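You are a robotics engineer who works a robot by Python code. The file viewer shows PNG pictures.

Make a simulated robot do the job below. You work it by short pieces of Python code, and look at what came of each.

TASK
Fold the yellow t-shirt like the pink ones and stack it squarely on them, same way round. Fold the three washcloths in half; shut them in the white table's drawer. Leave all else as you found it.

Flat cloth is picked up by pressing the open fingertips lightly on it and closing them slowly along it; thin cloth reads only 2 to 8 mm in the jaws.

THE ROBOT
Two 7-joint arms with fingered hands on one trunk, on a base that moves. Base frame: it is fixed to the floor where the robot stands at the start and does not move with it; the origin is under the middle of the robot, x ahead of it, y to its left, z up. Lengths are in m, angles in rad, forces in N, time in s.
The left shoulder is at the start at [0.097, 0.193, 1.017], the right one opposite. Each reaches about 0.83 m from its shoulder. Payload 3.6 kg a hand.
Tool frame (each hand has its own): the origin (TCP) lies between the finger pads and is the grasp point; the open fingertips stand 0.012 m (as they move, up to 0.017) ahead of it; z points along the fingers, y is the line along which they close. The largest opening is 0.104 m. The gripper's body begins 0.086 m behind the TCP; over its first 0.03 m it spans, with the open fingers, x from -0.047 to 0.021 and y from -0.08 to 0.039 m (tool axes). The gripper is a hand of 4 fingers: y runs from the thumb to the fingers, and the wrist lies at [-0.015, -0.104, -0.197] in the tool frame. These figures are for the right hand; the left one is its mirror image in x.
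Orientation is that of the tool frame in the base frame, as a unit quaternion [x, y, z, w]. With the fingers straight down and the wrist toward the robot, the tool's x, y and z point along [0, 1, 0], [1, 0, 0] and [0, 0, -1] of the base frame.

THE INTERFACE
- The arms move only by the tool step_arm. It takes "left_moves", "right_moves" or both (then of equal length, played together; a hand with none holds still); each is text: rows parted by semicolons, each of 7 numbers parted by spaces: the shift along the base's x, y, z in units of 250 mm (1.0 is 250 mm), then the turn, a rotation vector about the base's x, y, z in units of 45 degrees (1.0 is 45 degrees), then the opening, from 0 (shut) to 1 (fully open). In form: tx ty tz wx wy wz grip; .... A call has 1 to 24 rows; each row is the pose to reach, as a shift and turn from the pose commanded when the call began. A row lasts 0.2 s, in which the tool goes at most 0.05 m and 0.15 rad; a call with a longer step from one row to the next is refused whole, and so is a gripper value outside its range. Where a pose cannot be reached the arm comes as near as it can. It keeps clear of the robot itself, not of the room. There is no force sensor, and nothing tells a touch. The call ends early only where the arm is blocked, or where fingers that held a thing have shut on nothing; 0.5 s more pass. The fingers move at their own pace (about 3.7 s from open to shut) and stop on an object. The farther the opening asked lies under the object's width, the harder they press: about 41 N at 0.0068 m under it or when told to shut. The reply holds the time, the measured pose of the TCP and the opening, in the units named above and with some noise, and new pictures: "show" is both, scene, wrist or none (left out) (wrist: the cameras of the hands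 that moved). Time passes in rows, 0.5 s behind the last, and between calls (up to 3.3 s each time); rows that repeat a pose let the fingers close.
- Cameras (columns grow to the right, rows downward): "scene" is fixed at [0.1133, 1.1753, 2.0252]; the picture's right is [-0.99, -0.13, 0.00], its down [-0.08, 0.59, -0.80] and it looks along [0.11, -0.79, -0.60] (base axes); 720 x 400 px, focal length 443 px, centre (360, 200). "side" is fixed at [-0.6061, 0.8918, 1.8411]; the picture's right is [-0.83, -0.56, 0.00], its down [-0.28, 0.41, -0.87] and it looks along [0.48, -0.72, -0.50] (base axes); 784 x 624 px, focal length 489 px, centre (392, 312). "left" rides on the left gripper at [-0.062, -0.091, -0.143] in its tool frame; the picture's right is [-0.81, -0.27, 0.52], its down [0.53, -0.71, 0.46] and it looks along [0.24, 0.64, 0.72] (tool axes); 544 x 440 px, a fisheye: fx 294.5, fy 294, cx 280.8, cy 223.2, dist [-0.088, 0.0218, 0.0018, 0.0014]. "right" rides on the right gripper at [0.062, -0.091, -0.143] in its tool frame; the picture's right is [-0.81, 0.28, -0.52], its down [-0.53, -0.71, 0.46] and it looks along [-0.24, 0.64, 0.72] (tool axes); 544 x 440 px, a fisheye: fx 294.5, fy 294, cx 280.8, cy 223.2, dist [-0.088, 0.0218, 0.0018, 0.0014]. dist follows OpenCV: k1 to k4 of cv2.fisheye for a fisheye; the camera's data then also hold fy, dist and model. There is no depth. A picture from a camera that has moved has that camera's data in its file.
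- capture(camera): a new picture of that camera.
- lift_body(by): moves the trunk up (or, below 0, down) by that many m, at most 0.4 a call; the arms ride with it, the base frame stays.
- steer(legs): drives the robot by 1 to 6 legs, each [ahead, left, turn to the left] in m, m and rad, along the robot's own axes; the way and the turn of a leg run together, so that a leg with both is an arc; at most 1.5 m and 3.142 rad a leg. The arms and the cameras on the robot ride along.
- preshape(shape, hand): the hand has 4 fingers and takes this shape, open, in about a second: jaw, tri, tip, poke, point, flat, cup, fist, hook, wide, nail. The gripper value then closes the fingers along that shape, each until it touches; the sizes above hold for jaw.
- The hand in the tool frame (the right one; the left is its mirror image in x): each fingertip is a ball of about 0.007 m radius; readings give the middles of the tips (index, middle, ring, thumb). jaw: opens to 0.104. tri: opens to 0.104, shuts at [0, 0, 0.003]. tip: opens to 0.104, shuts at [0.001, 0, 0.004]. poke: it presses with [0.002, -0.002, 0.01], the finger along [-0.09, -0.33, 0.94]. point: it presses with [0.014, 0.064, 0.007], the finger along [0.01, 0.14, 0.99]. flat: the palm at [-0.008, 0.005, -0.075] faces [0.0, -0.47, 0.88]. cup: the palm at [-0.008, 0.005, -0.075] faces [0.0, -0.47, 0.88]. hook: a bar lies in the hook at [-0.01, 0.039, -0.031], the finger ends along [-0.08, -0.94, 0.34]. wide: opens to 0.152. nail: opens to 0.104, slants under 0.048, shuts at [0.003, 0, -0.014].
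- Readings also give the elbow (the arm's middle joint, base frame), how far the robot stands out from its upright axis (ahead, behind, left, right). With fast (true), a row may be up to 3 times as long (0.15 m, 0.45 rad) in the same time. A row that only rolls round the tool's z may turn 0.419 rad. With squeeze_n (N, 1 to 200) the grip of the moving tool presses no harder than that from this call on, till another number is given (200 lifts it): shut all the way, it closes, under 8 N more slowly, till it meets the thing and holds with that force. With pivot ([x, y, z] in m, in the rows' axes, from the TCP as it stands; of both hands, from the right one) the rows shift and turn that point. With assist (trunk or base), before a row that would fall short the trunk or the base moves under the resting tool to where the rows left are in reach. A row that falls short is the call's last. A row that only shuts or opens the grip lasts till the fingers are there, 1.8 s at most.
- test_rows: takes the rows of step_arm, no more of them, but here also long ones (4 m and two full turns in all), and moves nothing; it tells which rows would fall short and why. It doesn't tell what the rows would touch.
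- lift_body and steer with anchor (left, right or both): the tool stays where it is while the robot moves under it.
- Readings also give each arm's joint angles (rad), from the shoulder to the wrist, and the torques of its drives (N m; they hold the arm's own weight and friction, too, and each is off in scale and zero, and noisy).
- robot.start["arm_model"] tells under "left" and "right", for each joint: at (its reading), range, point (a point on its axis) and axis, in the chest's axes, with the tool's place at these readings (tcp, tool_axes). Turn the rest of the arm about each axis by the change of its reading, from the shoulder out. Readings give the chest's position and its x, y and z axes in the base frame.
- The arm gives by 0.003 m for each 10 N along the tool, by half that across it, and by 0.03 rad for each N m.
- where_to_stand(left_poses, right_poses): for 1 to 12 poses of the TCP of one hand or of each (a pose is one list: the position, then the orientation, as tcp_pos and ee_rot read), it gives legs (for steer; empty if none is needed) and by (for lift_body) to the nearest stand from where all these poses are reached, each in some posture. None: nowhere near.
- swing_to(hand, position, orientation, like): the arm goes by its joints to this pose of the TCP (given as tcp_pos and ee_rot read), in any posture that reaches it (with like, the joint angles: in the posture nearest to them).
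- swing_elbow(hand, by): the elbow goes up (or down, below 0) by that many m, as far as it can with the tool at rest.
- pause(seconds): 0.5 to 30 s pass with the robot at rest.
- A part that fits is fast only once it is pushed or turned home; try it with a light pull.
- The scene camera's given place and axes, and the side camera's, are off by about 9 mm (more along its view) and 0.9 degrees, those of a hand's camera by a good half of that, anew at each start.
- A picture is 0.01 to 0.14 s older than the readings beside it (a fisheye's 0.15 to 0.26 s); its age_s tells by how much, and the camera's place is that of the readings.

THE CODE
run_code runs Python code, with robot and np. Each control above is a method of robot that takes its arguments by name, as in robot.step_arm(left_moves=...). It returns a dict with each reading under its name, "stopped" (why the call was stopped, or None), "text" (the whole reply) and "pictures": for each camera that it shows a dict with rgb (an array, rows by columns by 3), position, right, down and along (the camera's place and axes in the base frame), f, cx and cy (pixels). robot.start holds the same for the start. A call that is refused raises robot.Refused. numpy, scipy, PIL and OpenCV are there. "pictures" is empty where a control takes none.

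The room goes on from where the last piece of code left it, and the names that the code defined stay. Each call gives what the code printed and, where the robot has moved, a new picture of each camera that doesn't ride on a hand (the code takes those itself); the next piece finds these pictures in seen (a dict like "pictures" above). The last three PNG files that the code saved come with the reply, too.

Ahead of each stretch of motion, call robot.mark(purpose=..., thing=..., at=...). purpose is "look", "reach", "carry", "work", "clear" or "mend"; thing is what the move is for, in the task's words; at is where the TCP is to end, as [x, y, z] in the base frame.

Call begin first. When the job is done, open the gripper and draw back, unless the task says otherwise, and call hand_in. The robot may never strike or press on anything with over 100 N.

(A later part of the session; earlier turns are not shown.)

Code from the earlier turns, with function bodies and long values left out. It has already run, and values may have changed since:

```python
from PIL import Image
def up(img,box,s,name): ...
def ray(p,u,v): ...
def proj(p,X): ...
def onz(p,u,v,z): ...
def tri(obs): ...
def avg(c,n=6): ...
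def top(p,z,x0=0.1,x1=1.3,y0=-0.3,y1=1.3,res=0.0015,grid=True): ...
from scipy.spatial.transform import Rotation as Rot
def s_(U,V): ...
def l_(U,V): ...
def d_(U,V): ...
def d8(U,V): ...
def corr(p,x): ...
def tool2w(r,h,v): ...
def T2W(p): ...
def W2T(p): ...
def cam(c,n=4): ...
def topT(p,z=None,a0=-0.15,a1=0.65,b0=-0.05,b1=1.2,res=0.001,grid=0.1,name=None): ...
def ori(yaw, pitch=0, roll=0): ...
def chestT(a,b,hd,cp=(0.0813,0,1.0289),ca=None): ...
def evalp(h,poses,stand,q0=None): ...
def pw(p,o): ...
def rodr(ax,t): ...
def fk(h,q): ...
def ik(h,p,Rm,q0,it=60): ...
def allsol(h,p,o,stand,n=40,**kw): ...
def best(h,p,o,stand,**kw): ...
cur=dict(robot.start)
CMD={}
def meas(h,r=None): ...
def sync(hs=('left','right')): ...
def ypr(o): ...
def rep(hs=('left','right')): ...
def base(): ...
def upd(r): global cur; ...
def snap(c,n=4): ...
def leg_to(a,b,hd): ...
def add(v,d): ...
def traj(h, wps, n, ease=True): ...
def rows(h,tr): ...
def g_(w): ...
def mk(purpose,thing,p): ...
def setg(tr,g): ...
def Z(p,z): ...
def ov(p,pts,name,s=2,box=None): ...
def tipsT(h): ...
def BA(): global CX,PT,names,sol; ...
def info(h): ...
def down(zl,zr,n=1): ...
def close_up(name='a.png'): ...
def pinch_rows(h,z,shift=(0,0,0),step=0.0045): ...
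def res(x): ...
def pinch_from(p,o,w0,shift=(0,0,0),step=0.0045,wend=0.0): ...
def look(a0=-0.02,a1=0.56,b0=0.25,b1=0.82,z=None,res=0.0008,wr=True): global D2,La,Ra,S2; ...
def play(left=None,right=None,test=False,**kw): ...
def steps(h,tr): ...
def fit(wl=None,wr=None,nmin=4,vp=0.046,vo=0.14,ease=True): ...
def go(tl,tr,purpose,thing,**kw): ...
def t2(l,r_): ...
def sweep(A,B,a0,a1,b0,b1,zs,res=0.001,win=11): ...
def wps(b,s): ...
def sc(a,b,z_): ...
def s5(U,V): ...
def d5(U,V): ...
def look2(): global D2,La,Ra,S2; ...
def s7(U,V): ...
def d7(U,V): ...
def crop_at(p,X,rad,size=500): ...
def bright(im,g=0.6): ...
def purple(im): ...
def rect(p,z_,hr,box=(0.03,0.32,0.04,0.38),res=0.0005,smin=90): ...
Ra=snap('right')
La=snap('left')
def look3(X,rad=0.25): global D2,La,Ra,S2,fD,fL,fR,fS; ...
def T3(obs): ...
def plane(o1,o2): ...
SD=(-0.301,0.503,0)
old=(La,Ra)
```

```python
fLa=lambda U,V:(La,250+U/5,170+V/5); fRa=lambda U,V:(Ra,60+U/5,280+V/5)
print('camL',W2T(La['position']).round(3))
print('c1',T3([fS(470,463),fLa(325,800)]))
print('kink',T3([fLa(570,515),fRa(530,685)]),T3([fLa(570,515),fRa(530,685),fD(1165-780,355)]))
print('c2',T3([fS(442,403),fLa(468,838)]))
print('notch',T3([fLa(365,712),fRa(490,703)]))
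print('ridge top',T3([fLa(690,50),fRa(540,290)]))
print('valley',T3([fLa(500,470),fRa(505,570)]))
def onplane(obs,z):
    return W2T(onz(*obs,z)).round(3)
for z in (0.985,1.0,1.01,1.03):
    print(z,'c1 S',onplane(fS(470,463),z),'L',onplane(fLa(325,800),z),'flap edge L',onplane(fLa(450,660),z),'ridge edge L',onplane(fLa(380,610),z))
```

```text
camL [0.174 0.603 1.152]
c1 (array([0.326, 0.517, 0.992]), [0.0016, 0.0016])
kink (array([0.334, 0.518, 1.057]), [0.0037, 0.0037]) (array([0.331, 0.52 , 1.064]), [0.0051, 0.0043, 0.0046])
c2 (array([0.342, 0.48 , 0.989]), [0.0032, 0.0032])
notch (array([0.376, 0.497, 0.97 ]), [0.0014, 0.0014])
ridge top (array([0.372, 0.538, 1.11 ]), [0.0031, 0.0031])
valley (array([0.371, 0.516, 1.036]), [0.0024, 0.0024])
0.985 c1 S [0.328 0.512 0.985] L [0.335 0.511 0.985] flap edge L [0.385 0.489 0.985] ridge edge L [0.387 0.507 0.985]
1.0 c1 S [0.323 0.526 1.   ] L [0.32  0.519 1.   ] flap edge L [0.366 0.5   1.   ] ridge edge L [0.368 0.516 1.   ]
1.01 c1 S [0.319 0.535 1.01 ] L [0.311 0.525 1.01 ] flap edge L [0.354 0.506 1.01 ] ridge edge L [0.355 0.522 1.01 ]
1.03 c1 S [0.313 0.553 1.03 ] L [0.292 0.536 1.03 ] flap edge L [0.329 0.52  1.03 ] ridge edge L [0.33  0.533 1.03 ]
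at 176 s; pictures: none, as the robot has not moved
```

```python
oLg=ori(48,0,-62); zt=oLg.as_matrix()[:,2]
Gp=np.array([0.3435,0.5105,1.006])
print(best('left',Gp,oLg,SD), Gp-0.04*zt)
tl,_=fit([(0.5,Gp-0.04*zt,oLg,g_(0.032)),(1,Gp,oLg,g_(0.032))],None,nmin=7)
r=go(tl,None,'reach','purple washcloth')
look3([0.35,0.51,1.04],0.2)
up(bright(La['rgb'],0.5),(200,150,410,350),5,'b.png')
up(bright(Ra['rgb'],0.5),(60,280,270,440),5,'c.png')
```

```text
(0.45, array([ 2.14,  0.52, -1.26,  1.99,  0.46, -1.56,  2.53]), array([0.08, 0.83, 1.  ])) [0.3173 0.5341 1.0248]
t 178.0 stopped None
left [0.3432 0.5117 1.0056] ypr [ 48.  -0. -62.] err [-0.3  1.2 -0.4] w 0.0299 el [0.08 0.83 1.01] q [ 2.19  0.54 -1.3   2.    0.49 -1.55  2.56]
right [0.3598 0.501  1.2002] ypr [-6.9 38.3  0.1] err [-0.2  1.   0.2] w 0.009 el [0.07 0.26 1.17] q [ 2.71  0.23 -1.32  1.41  0.73 -1.56  1.15]
at 179 s; pictures: scene, side, a.png, b.png, c.png
```

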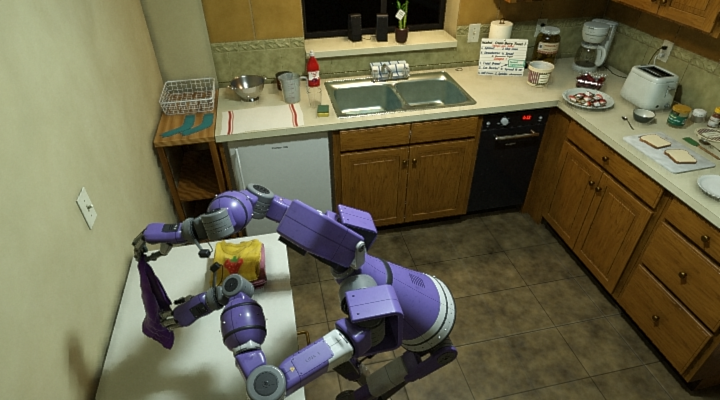

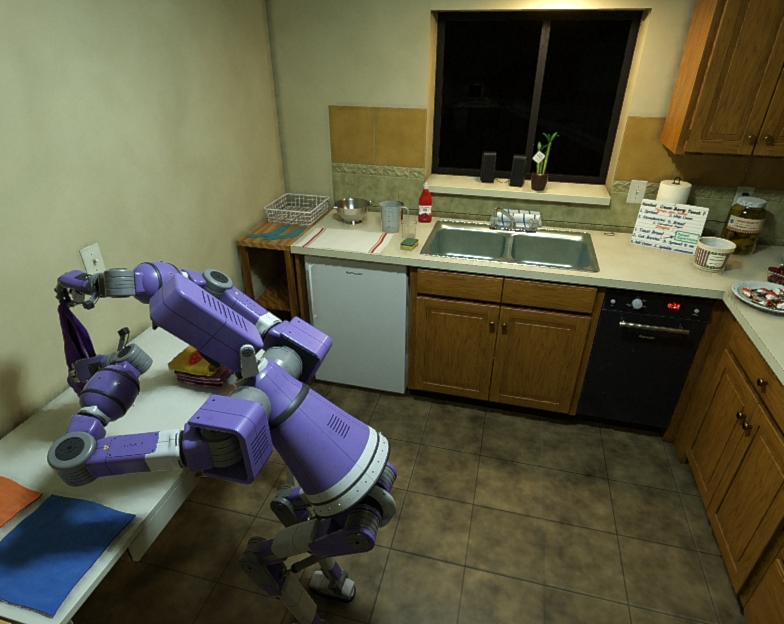

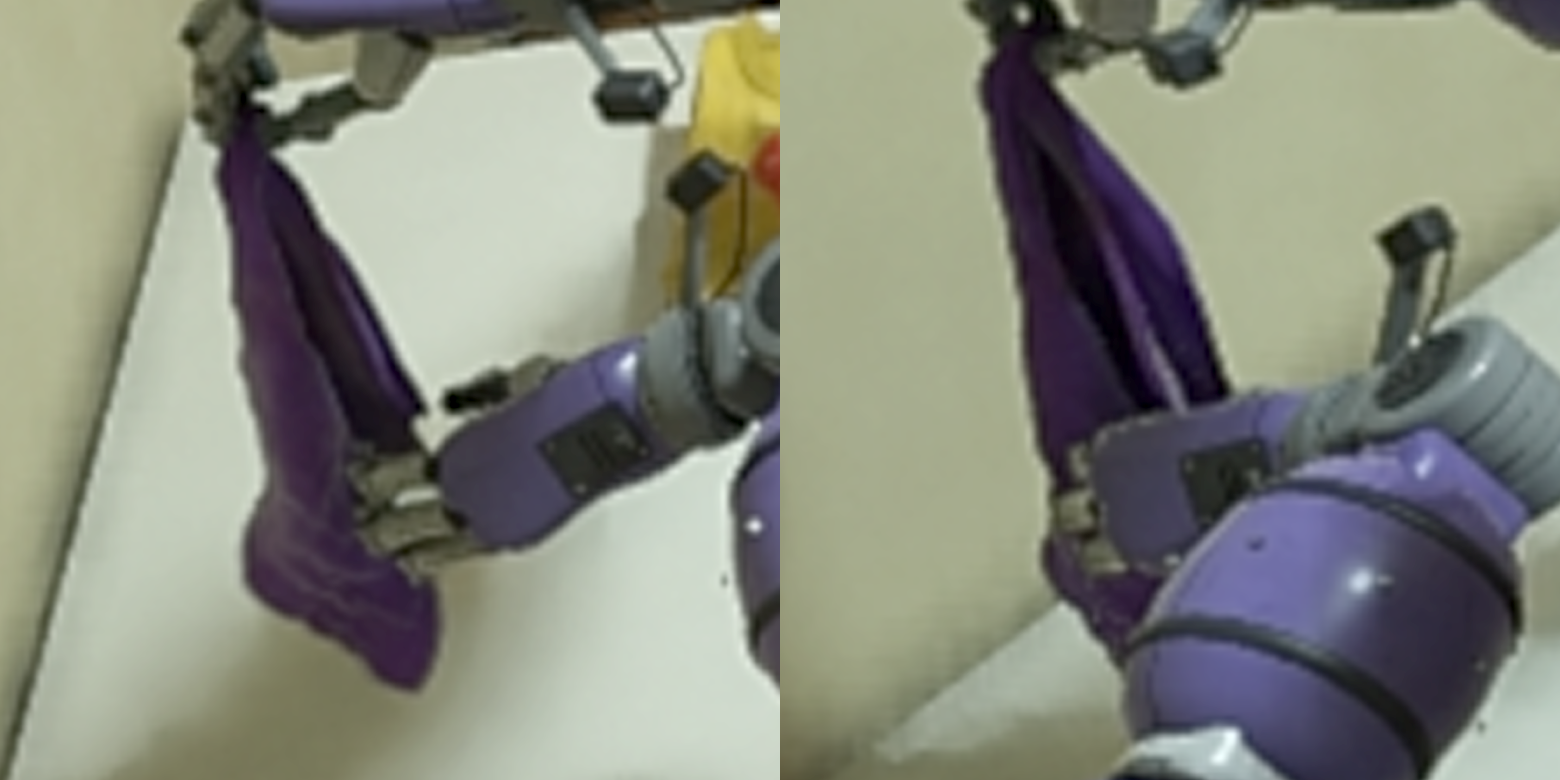

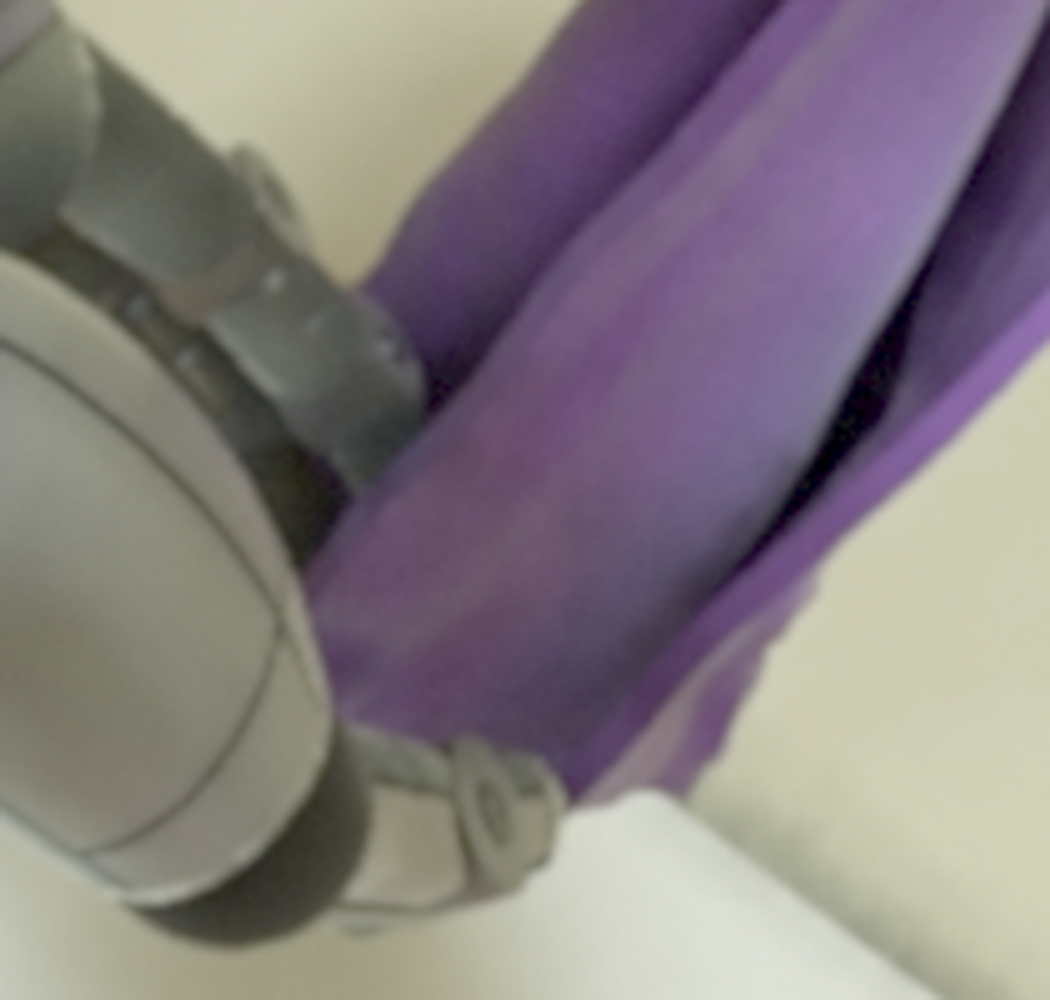

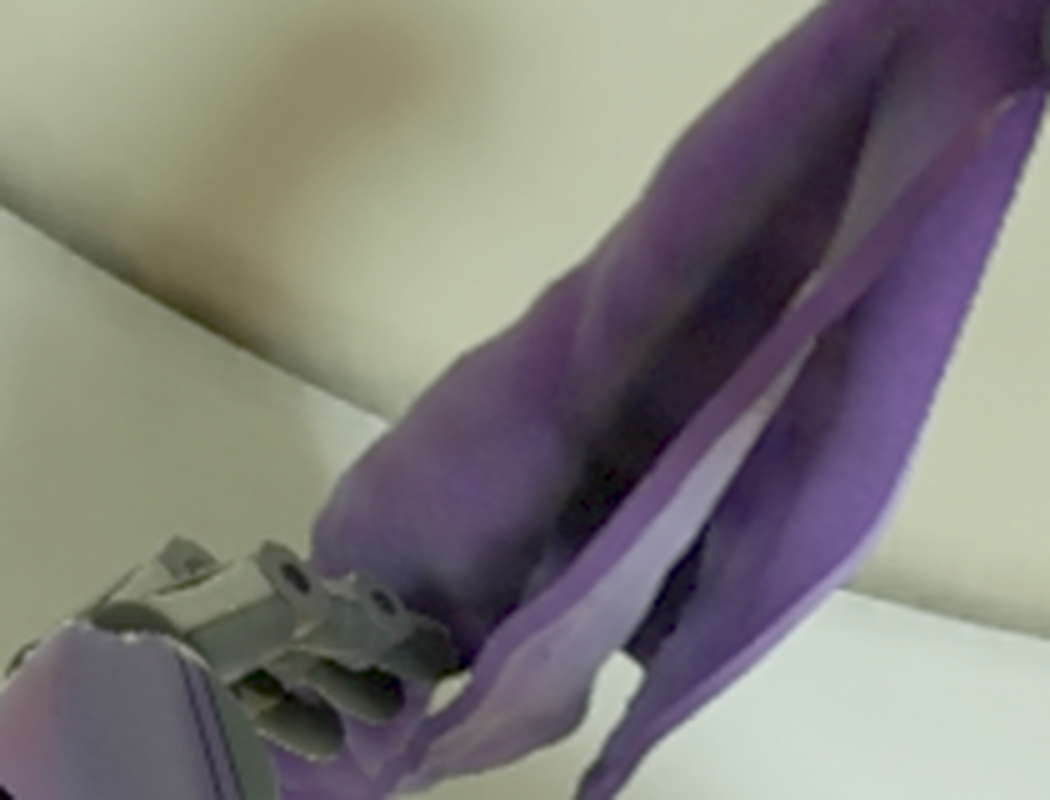

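```python
fLa=lambda U,V:(La,200+U/5,150+V/5); fRa=lambda U,V:(Ra,60+U/5,280+V/5)
pL,oL=meas('left')
def tool(X): return oL.inv().apply(np.array(X)-pL).round(3)
for nm,obs in (('c2',[fS(425,412),fRa(580,810)]),('c2b',[fS(425,412),fLa(520,850)]),('edge1',[fLa(470,385),fRa(490,635)]),('c1',[fLa(250,680),fRa(375,795)])):
    X,e=T3(obs); print(nm,X,e,tool(X))
print([tool(t) for t in tipsT('left')])
for t in tipsT('left'):
    print((proj(La,T2W(t))-[200,150])*5,(proj(Ra,T2W(t))-[60,280])*5)
print((proj(La,T2W(pL))-[200,150])*5,(proj(Ra,T2W(pL))-[60,280])*5)
```

```text
c2 [0.349 0.478 0.985] [0.0034, 0.0034] [ 0.006 -0.021  0.033]
c2b [0.347 0.483 0.987] [0.0053, 0.0053] [ 0.006 -0.019  0.028]
edge1 [0.348 0.521 1.037] [0.0064, 0.0064] [-0.026  0.01  -0.017]
c1 [0.328 0.525 0.995] [0.0008, 0.0008] [ 0.019 -0.    -0.013]
[array([-0.007,  0.023,  0.004]), array([0.011, 0.022, 0.004]), array([0.028, 0.024, 0.   ]), array([ 0.   , -0.024,  0.003])]
[448.0262 476.1771] [410.6238 629.6896]
[334.6594 548.8792] [359.6219 673.944 ]
[222.2732 594.6371] [304.377  707.9781]
[520.6881 813.1603] [549.5037 831.1012]
[442.4405 633.8212] [456.0494 739.2673]
at 179 s; pictures: none, as the robot has not moved
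```

```python
p,o=CMD['left']; y_=o.as_matrix()[:,1]
tl=[(p+0.004*y_*min(1,(i+1)/3),o,g_(w)) for i,w in enumerate([0.026,0.020,0.014,0.0,0.0])]
mk('reach','purple washcloth',tl[-1][0]); play(tl,None,squeeze_n=10); rep()
La=snap('left');Ra=snap('right')
up(bright(La['rgb'],0.5),(200,150,410,350),5,'b.png')
up(bright(Ra['rgb'],0.5),(60,280,270,440),5,'c.png')
```

```text
t 181.2 stopped None
left [0.3462 0.5141 1.0058] ypr [ 47.9   0.1 -62.1] err [-0.   0.6 -0.2] w 0.0 el [0.08 0.83 1.01] q [ 2.19  0.55 -1.3   1.99  0.49 -1.54  2.55]
right [0.3598 0.501  1.2001] ypr [-7.  38.2  0. ] err [-0.2  1.   0.1] w 0.009 el [0.07 0.26 1.17] q [ 2.71  0.23 -1.32  1.41  0.73 -1.56  1.15]
at 182 s; pictures: scene, side, b.png, c.png
```

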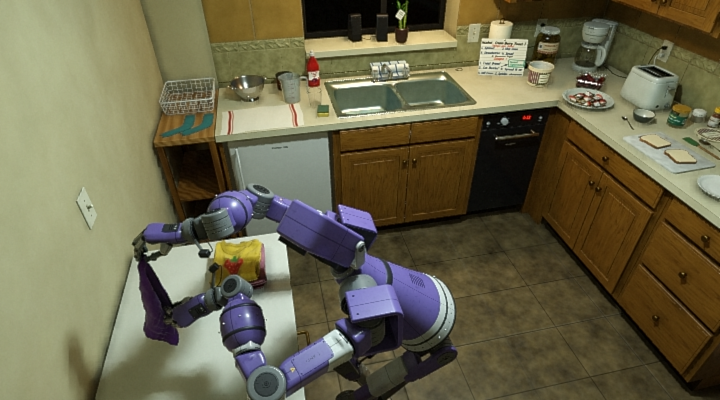

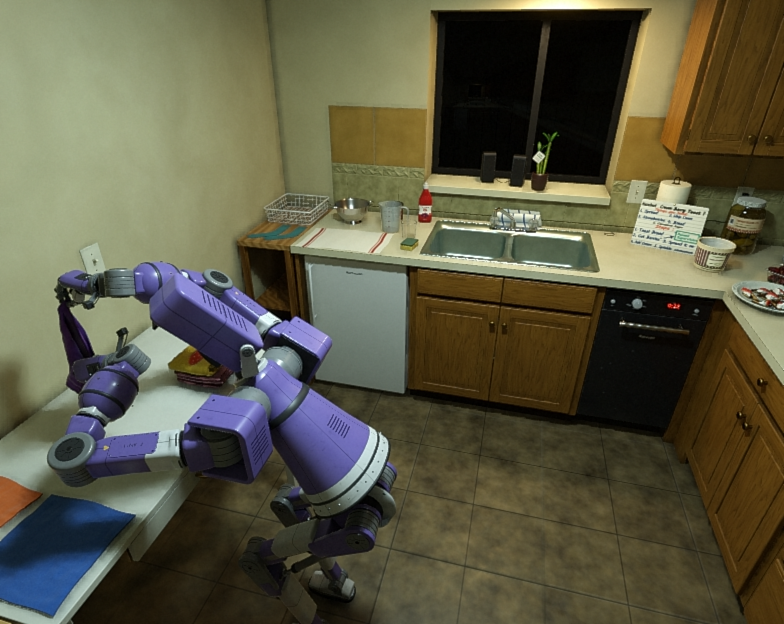

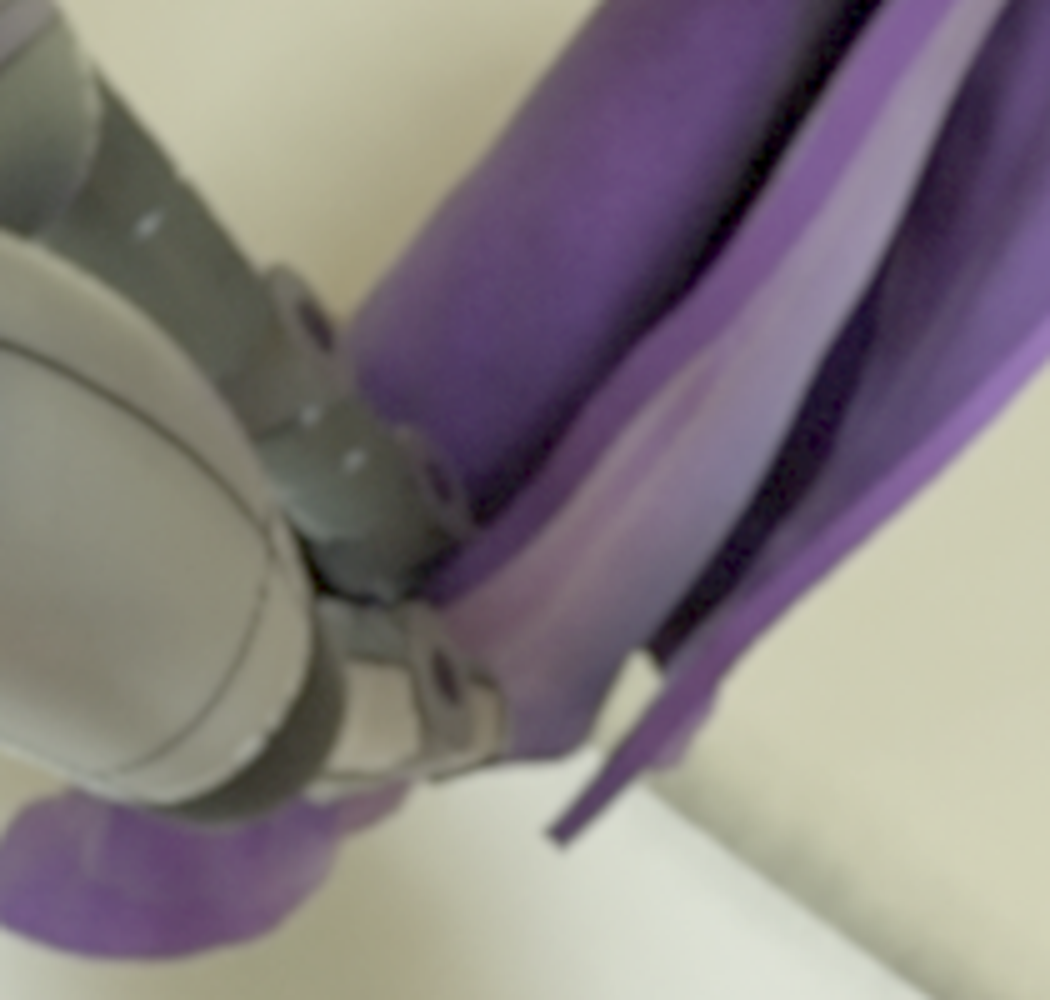

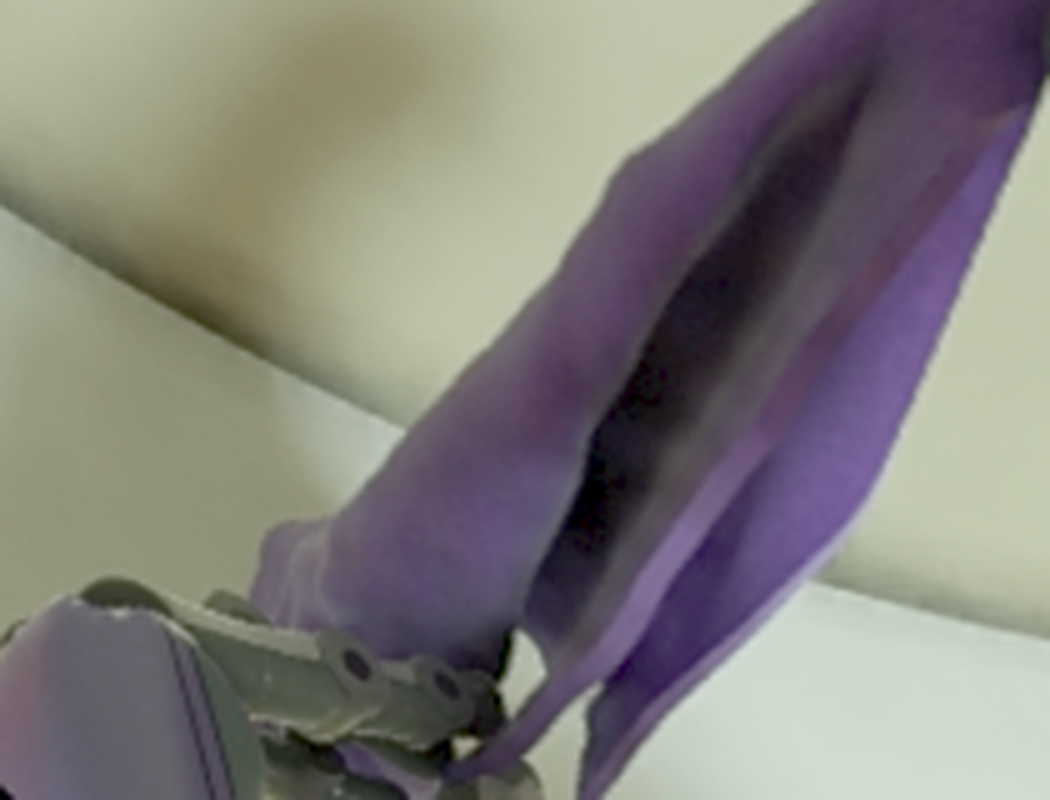

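```python
print(cur['text'][:1500])
print([tool(t) for t in tipsT('left')])
look3([0.35,0.51,1.02],0.12)
up(bright(Ra['rgb'],0.5),(100,370,210,440),9,'c.png')
up(bright(La['rgb'],0.5),(240,220,350,330),9,'b.png')
```

```text
time: 181.2
left_tcp_pos: [0.772, 0.4127, 1.0058]
left_ee_rot: [0.17, 0.84, -0.101, 0.506]
left_gripper_width: 0.0
left_shape: jaw
left_fingertips: [[-0.0057, 0.0051, 0.0051], [0.0104, 0.0049, 0.004], [0.0281, 0.0, 0.0012], [0.0008, -0.0092, 0.004]]
left_joint angles: [2.189, 0.546, -1.297, 1.993, 0.487, -1.536, 2.553]
left_joint torques: [15.75, 0.49, 8.75, -0.12, -0.7, 0.16, -0.1]
left_elbow: [0.417, 0.625, 1.013]
right_tcp_pos: [0.7892, 0.4049, 1.2001]
right_ee_rot: [0.593, 0.736, 0.255, 0.205]
right_gripper_width: 0.009
right_shape: jaw
right_fingertips: [[0.0069, 0.0123, 0.0037], [-0.0114, 0.0102, 0.0032], [-0.0281, 0.0059, 0.0002], [-0.0003, -0.0056, 0.0009]]
right_joint angles: [2.709, 0.232, -1.319, 1.412, 0.733, -1.564, 1.152]
right_joint torques: [9.45, 2.79, 4.68, -1.12, -0.84, 0.37, 0.14]
right_elbow: [0.592, 0.085, 1.166]
left joints allow a turn about the tool's z of: [6.283, -1.047]
trunk travel left (down, up): [-0.242, 0.294]
robot x, y, heading: [0.1644, 0.1889, 0.333]
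stands out: [0.68, 0.29, 0.4, 0.31]
chest position: [0.244, 0.2159, 1.0258]
chest axes: [[0.7528, 0.2596, -0.6048], [-0.326, 0.9454, 0.0], [0.5718, 0.1972, 0.7963]]
[array([-0.006,  0.009,  0.006]), array([0.01 , 0.009, 0.004]), array([0.028, 0.004, 0.002]), array([ 0.   , -0.005,  0.004])]
at 182 s; pictures: a.png, c.png, b.png
```

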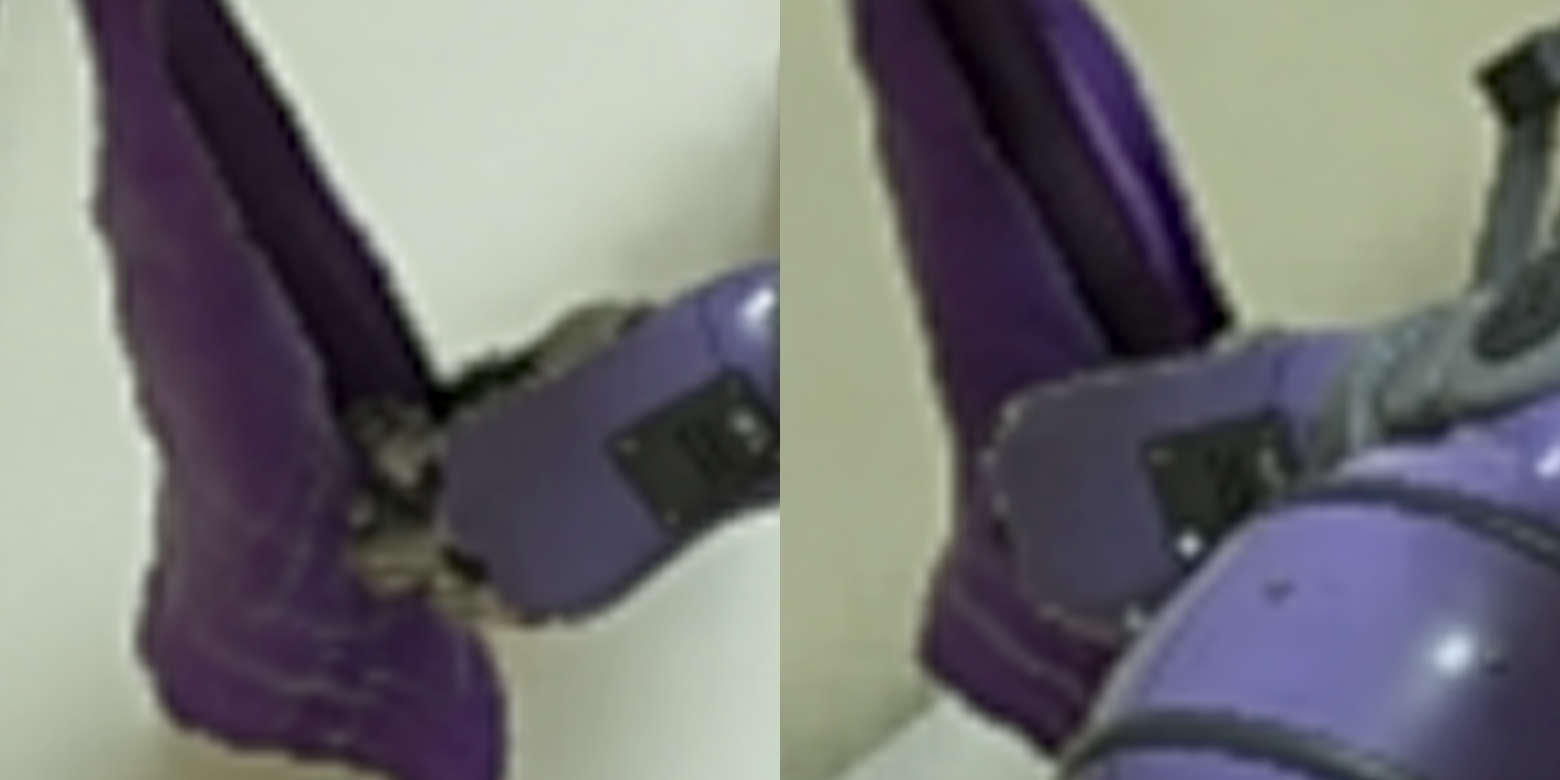

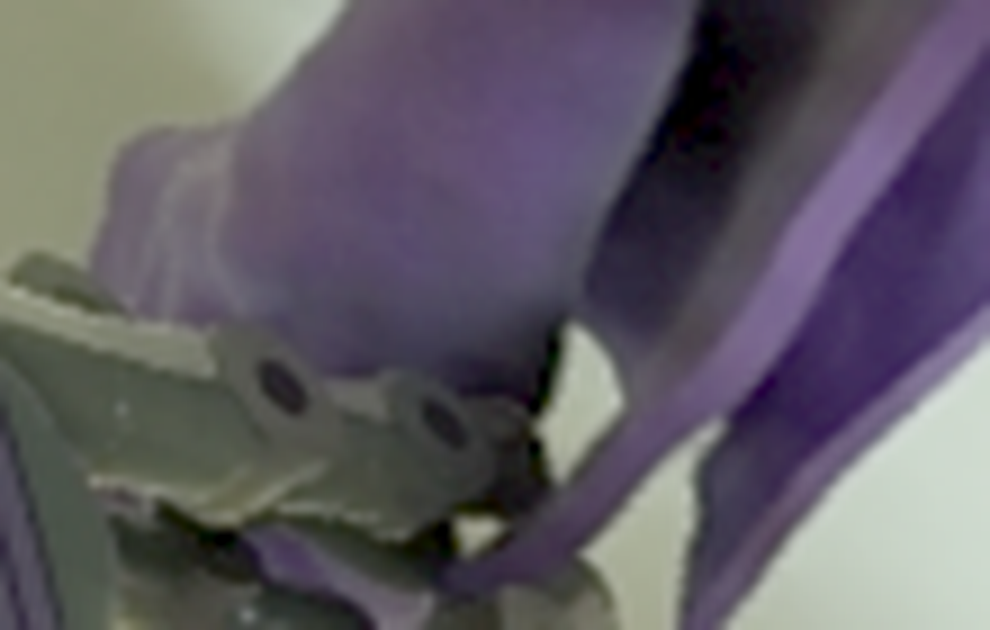

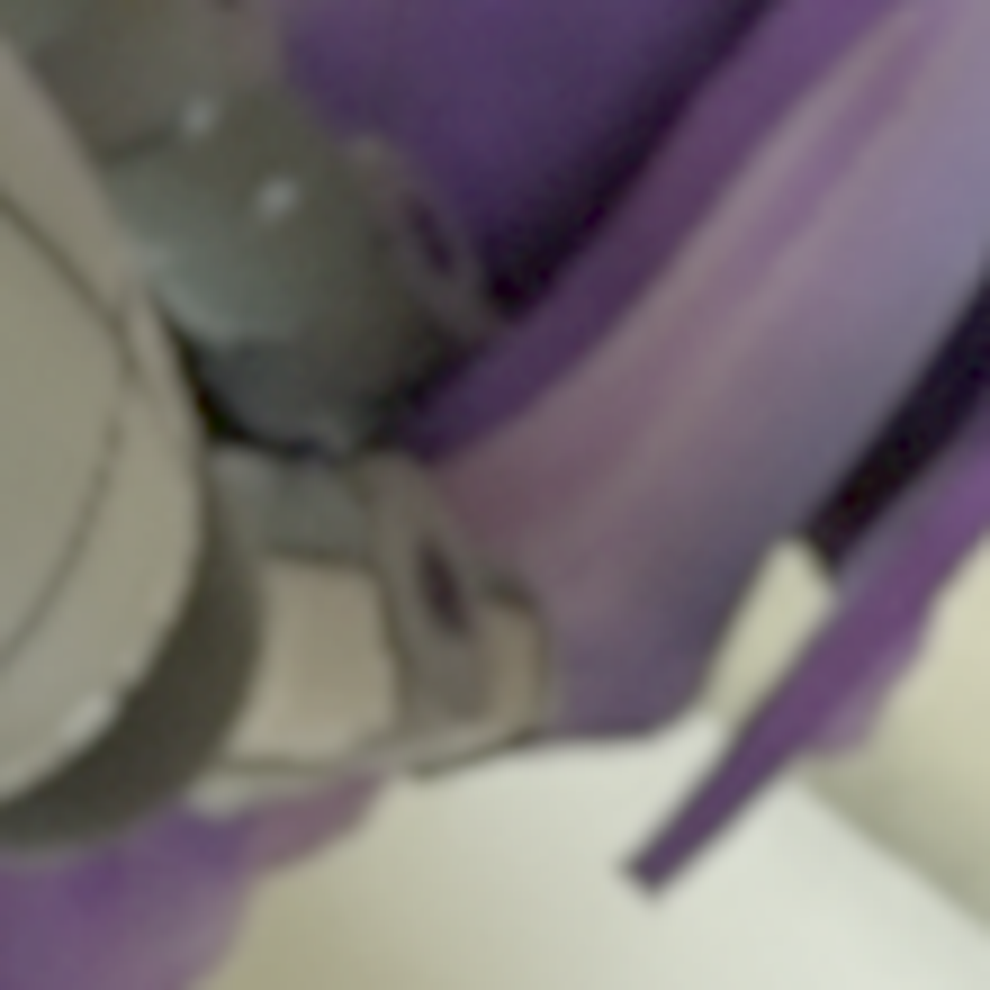

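```python
oR=ori(12,25); oL_=ori(-12,25)
wl=[(0.5,[0.305,0.575,1.04],ori(18,10,-32),0),(1,[0.31,0.628,1.10],oL_,0)]
wr=[(0.5,[0.335,0.465,1.175],ori(2,32),0),(1,[0.31,0.432,1.10],oR,0)]
tl,tr=fit(wl,wr,nmin=16)
print(np.round([np.linalg.norm(a[0]-b[0]) for a,b in zip(tl,tr)],3))
r=go(tl,tr,'work','purple washcloth',squeeze_n=10)
look3([0.31,0.53,0.99],0.2)
```

```text
[0.194 0.193 0.191 0.188 0.185 0.182 0.179 0.177 0.175 0.174 0.174 0.176
 0.18  0.185 0.191 0.196]
t 185.3 stopped None
left [0.3097 0.6293 1.0998] ypr [-11.8  25.    0.1] err [-0.3  1.3 -0.2] w 0.0 el [0.01 0.91 1.1 ] q [ 2.58  0.83 -1.28  1.87  1.15 -1.31  0.88]
right [0.3096 0.4334 1.1006] ypr [12.2 24.9 -0.2] err [-0.4  1.4  0.6] w 0.0087 el [0.05 0.14 1.1 ] q [ 2.5   0.64 -1.18  1.83  1.04 -1.43  0.94]
at 187 s; pictures: scene, side, a.png, b.png, c.png
```

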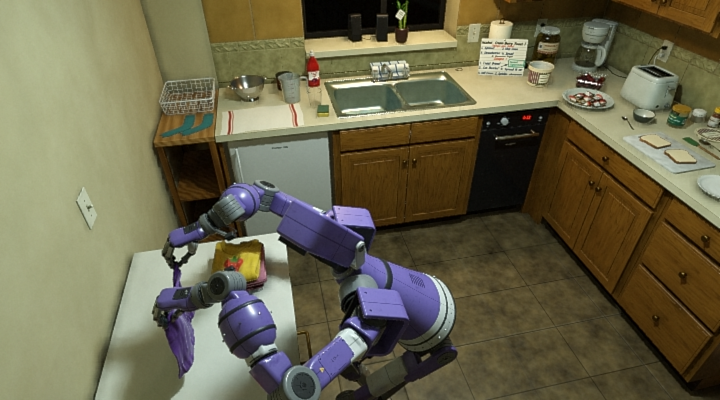

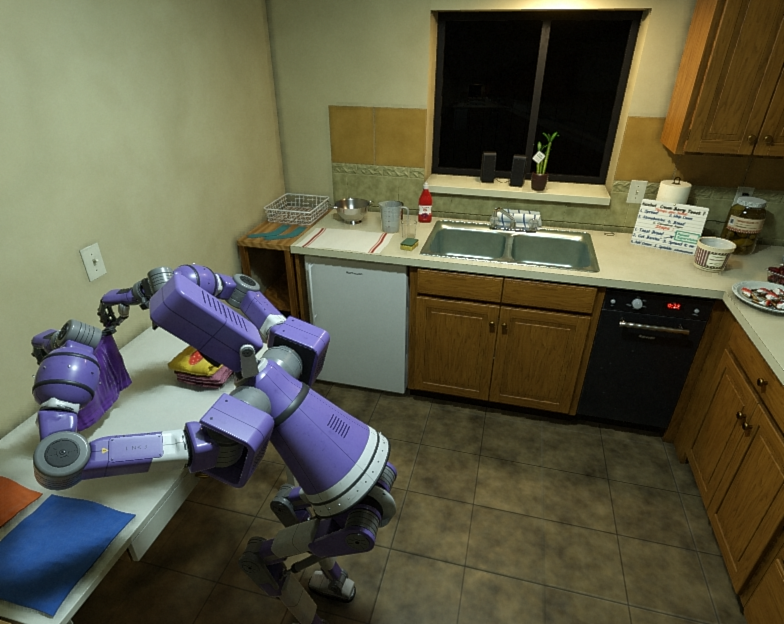

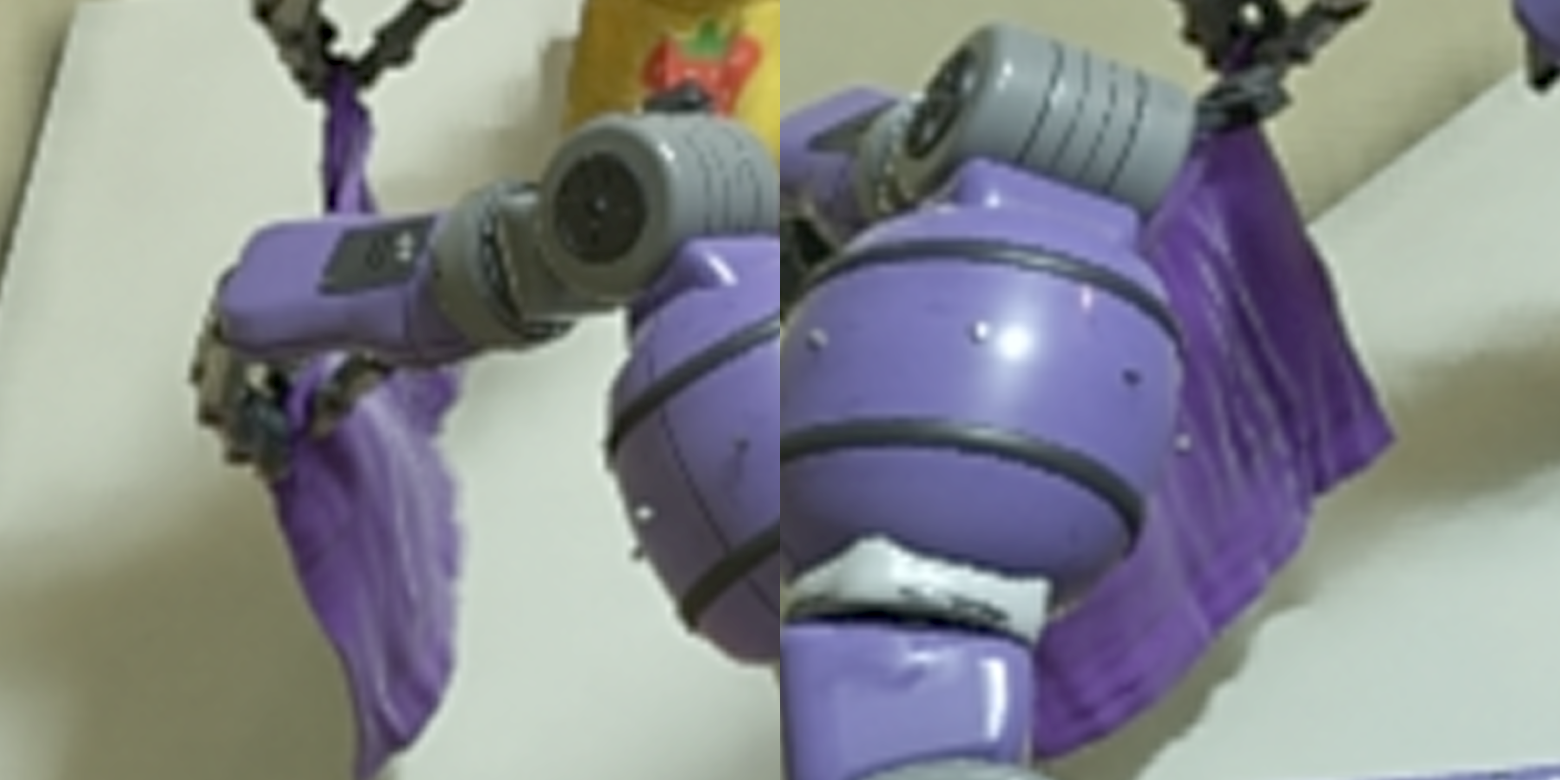

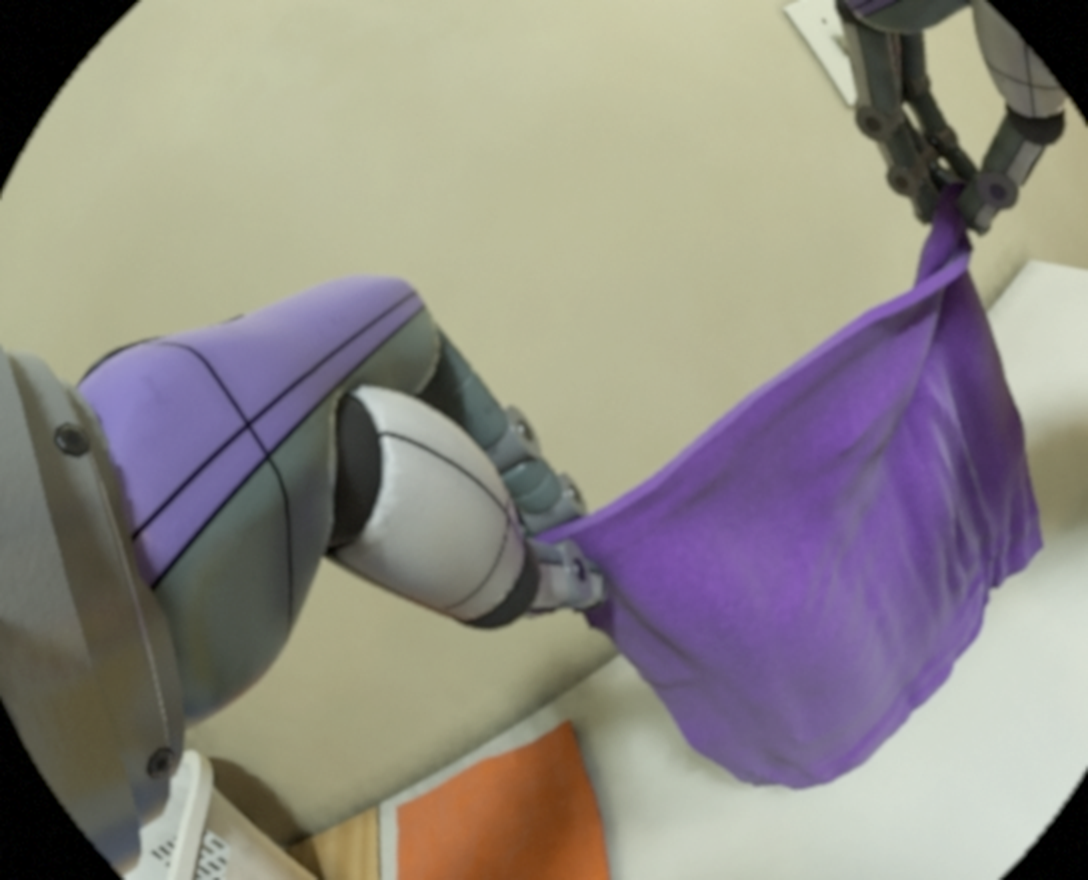

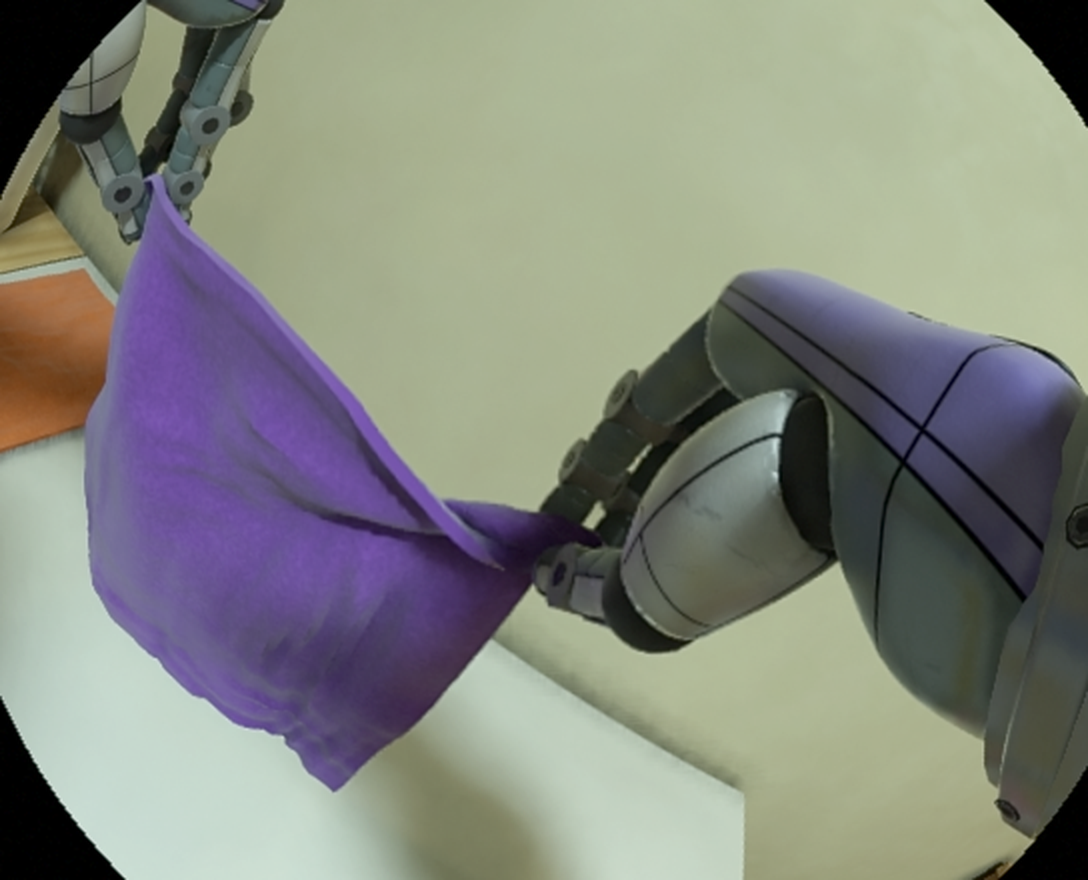

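```python
print('BR',T3([fD(1395-780,437),(La,1042/2,546/2),(Ra,336/2,791/2)]))
print('kink',T3([fD(1312-780,497),(La,992/2,590/2),(Ra,283/2,737/2)]))
S2=snap('scene');D2=snap('side')
i1,fS=crop_at(S2,[0.31,0.6,0.92],0.2,780);i2,fD=crop_at(D2,[0.31,0.6,0.92],0.2,780)
Image.fromarray(bright(np.hstack([i1,i2]),0.75)).save('a.png')
```

```text
BR (array([0.307, 0.43 , 0.887]), [0.0022, 0.0032, 0.0034])
kink (array([0.32 , 0.471, 0.881]), [0.0027, 0.0025, 0.0041])
at 187 s; pictures: a.png
```

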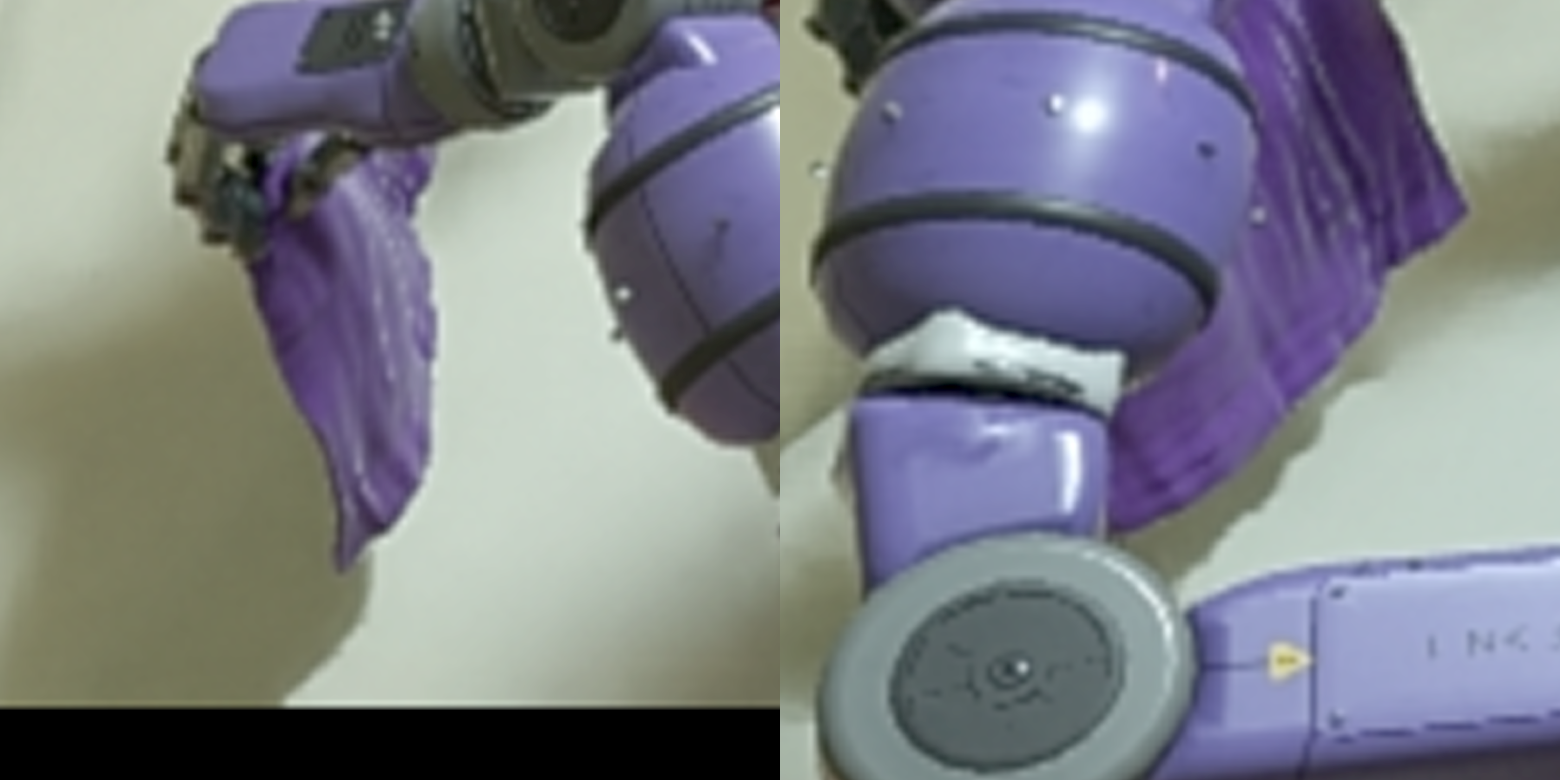

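```python
for z in (0.85,0.86,0.87,0.88): print(z,onplane(fS(343,573),z),onplane((La,790/2,787/2),z),onplane((La,745/2,780/2),z),onplane((Ra,95/2,585/2),z))
print(T3([fS(343,573),(La,750/2,782/2)]))
```

```text
0.85 [0.343 0.642 0.85 ] [0.33  0.641 0.85 ] [0.356 0.663 0.85 ] [0.312 0.626 0.85 ]
0.86 [0.34  0.649 0.86 ] [0.325 0.64  0.86 ] [0.35  0.661 0.86 ] [0.308 0.621 0.86 ]
0.87 [0.337 0.656 0.87 ] [0.32  0.639 0.87 ] [0.344 0.66  0.87 ] [0.304 0.616 0.87 ]
0.88 [0.334 0.663 0.88 ] [0.315 0.638 0.88 ] [0.339 0.658 0.88 ] [0.299 0.611 0.88 ]
(array([0.337, 0.657, 0.874]), [0.0016, 0.0016])
at 187 s; pictures: none, as the robot has not moved
```

```python
SD=(-0.45,0.53,0)
for P_,o_ in (([0.11,0.43,1.03],ori(12,22)),([0.30,0.43,0.89],ori(5,5)),([0.14,0.43,0.83],ori(-10,10)),([0.06,0.43,0.83],ori(-10,-15))):
    print('R',P_,best('right',P_,o_,SD))
for P_,o_ in (([0.11,0.63,1.03],ori(-12,22)),([0.30,0.63,0.89],ori(-5,5)),([0.14,0.63,0.83],ori(-8,35)),([0.06,0.63,0.83],ori(-8,35))):
    print('L',P_,best('left',P_,o_,SD))
mk('carry','purple washcloth',[0.16,0.44,1.10])
upd(robot.steer(legs=[leg_to(-0.45,0.52,0)])); sync(); rep(); print(base())
```

```text
R [0.11, 0.43, 1.03] (0.37, array([ 2.43,  0.85, -1.25,  2.14,  1.04, -1.41,  1.08]), array([-0.13,  0.12,  1.07]))
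R [0.3, 0.43, 0.89] (0.79, array([ 2.17,  0.38, -1.26,  1.11,  0.98, -1.21,  0.64]), array([-0.05,  0.25,  1.01]))
R [0.14, 0.43, 0.83] (0.5, array([ 2.27,  0.67, -1.67,  2.02,  0.76, -1.48,  1.59]), array([-0.09,  0.17,  1.03]))
R [0.06, 0.43, 0.83] (0.51, array([ 2.4 ,  0.71, -1.69,  2.01,  1.31, -1.48,  1.49]), array([-0.1 ,  0.16,  1.06]))
L [0.11, 0.63, 1.03] (0.37, array([ 2.43,  0.85, -1.25,  2.14,  1.04, -1.41,  1.08]), array([-0.13,  0.94,  1.07]))
L [0.3, 0.63, 0.89] (0.79, array([ 2.17,  0.38, -1.26,  1.11,  0.98, -1.21,  0.64]), array([-0.05,  0.81,  1.01]))
L [0.14, 0.63, 0.83] (0.27, array([ 2.08,  0.89, -1.73,  2.24,  0.04, -1.21,  1.62]), array([-0.14,  0.95,  0.98]))
L [0.06, 0.63, 0.83] (-0.94, array([ 2.07,  0.92, -1.81,  2.48, -0.04, -1.42,  1.67]), array([-0.15,  0.95,  0.98]))
t 189.1 stopped None
left [0.161  0.6477 1.1001] ypr [-11.6  25.   -0. ] err [0. 0. 0.] w 0.0 el [-0.13  0.92  1.1 ] q [ 2.58  0.83 -1.28  1.87  1.15 -1.31  0.88]
right [0.1614 0.4513 1.1009] ypr [12.3 24.9 -0.2] err [0. 0. 0.] w 0.0087 el [-0.1   0.16  1.1 ] q [ 2.5   0.64 -1.18  1.83  1.04 -1.43  0.94]
(array([-0.4471,  0.5215]), np.float64(-0.11320964263050476))
at 189 s; pictures: scene, side
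```

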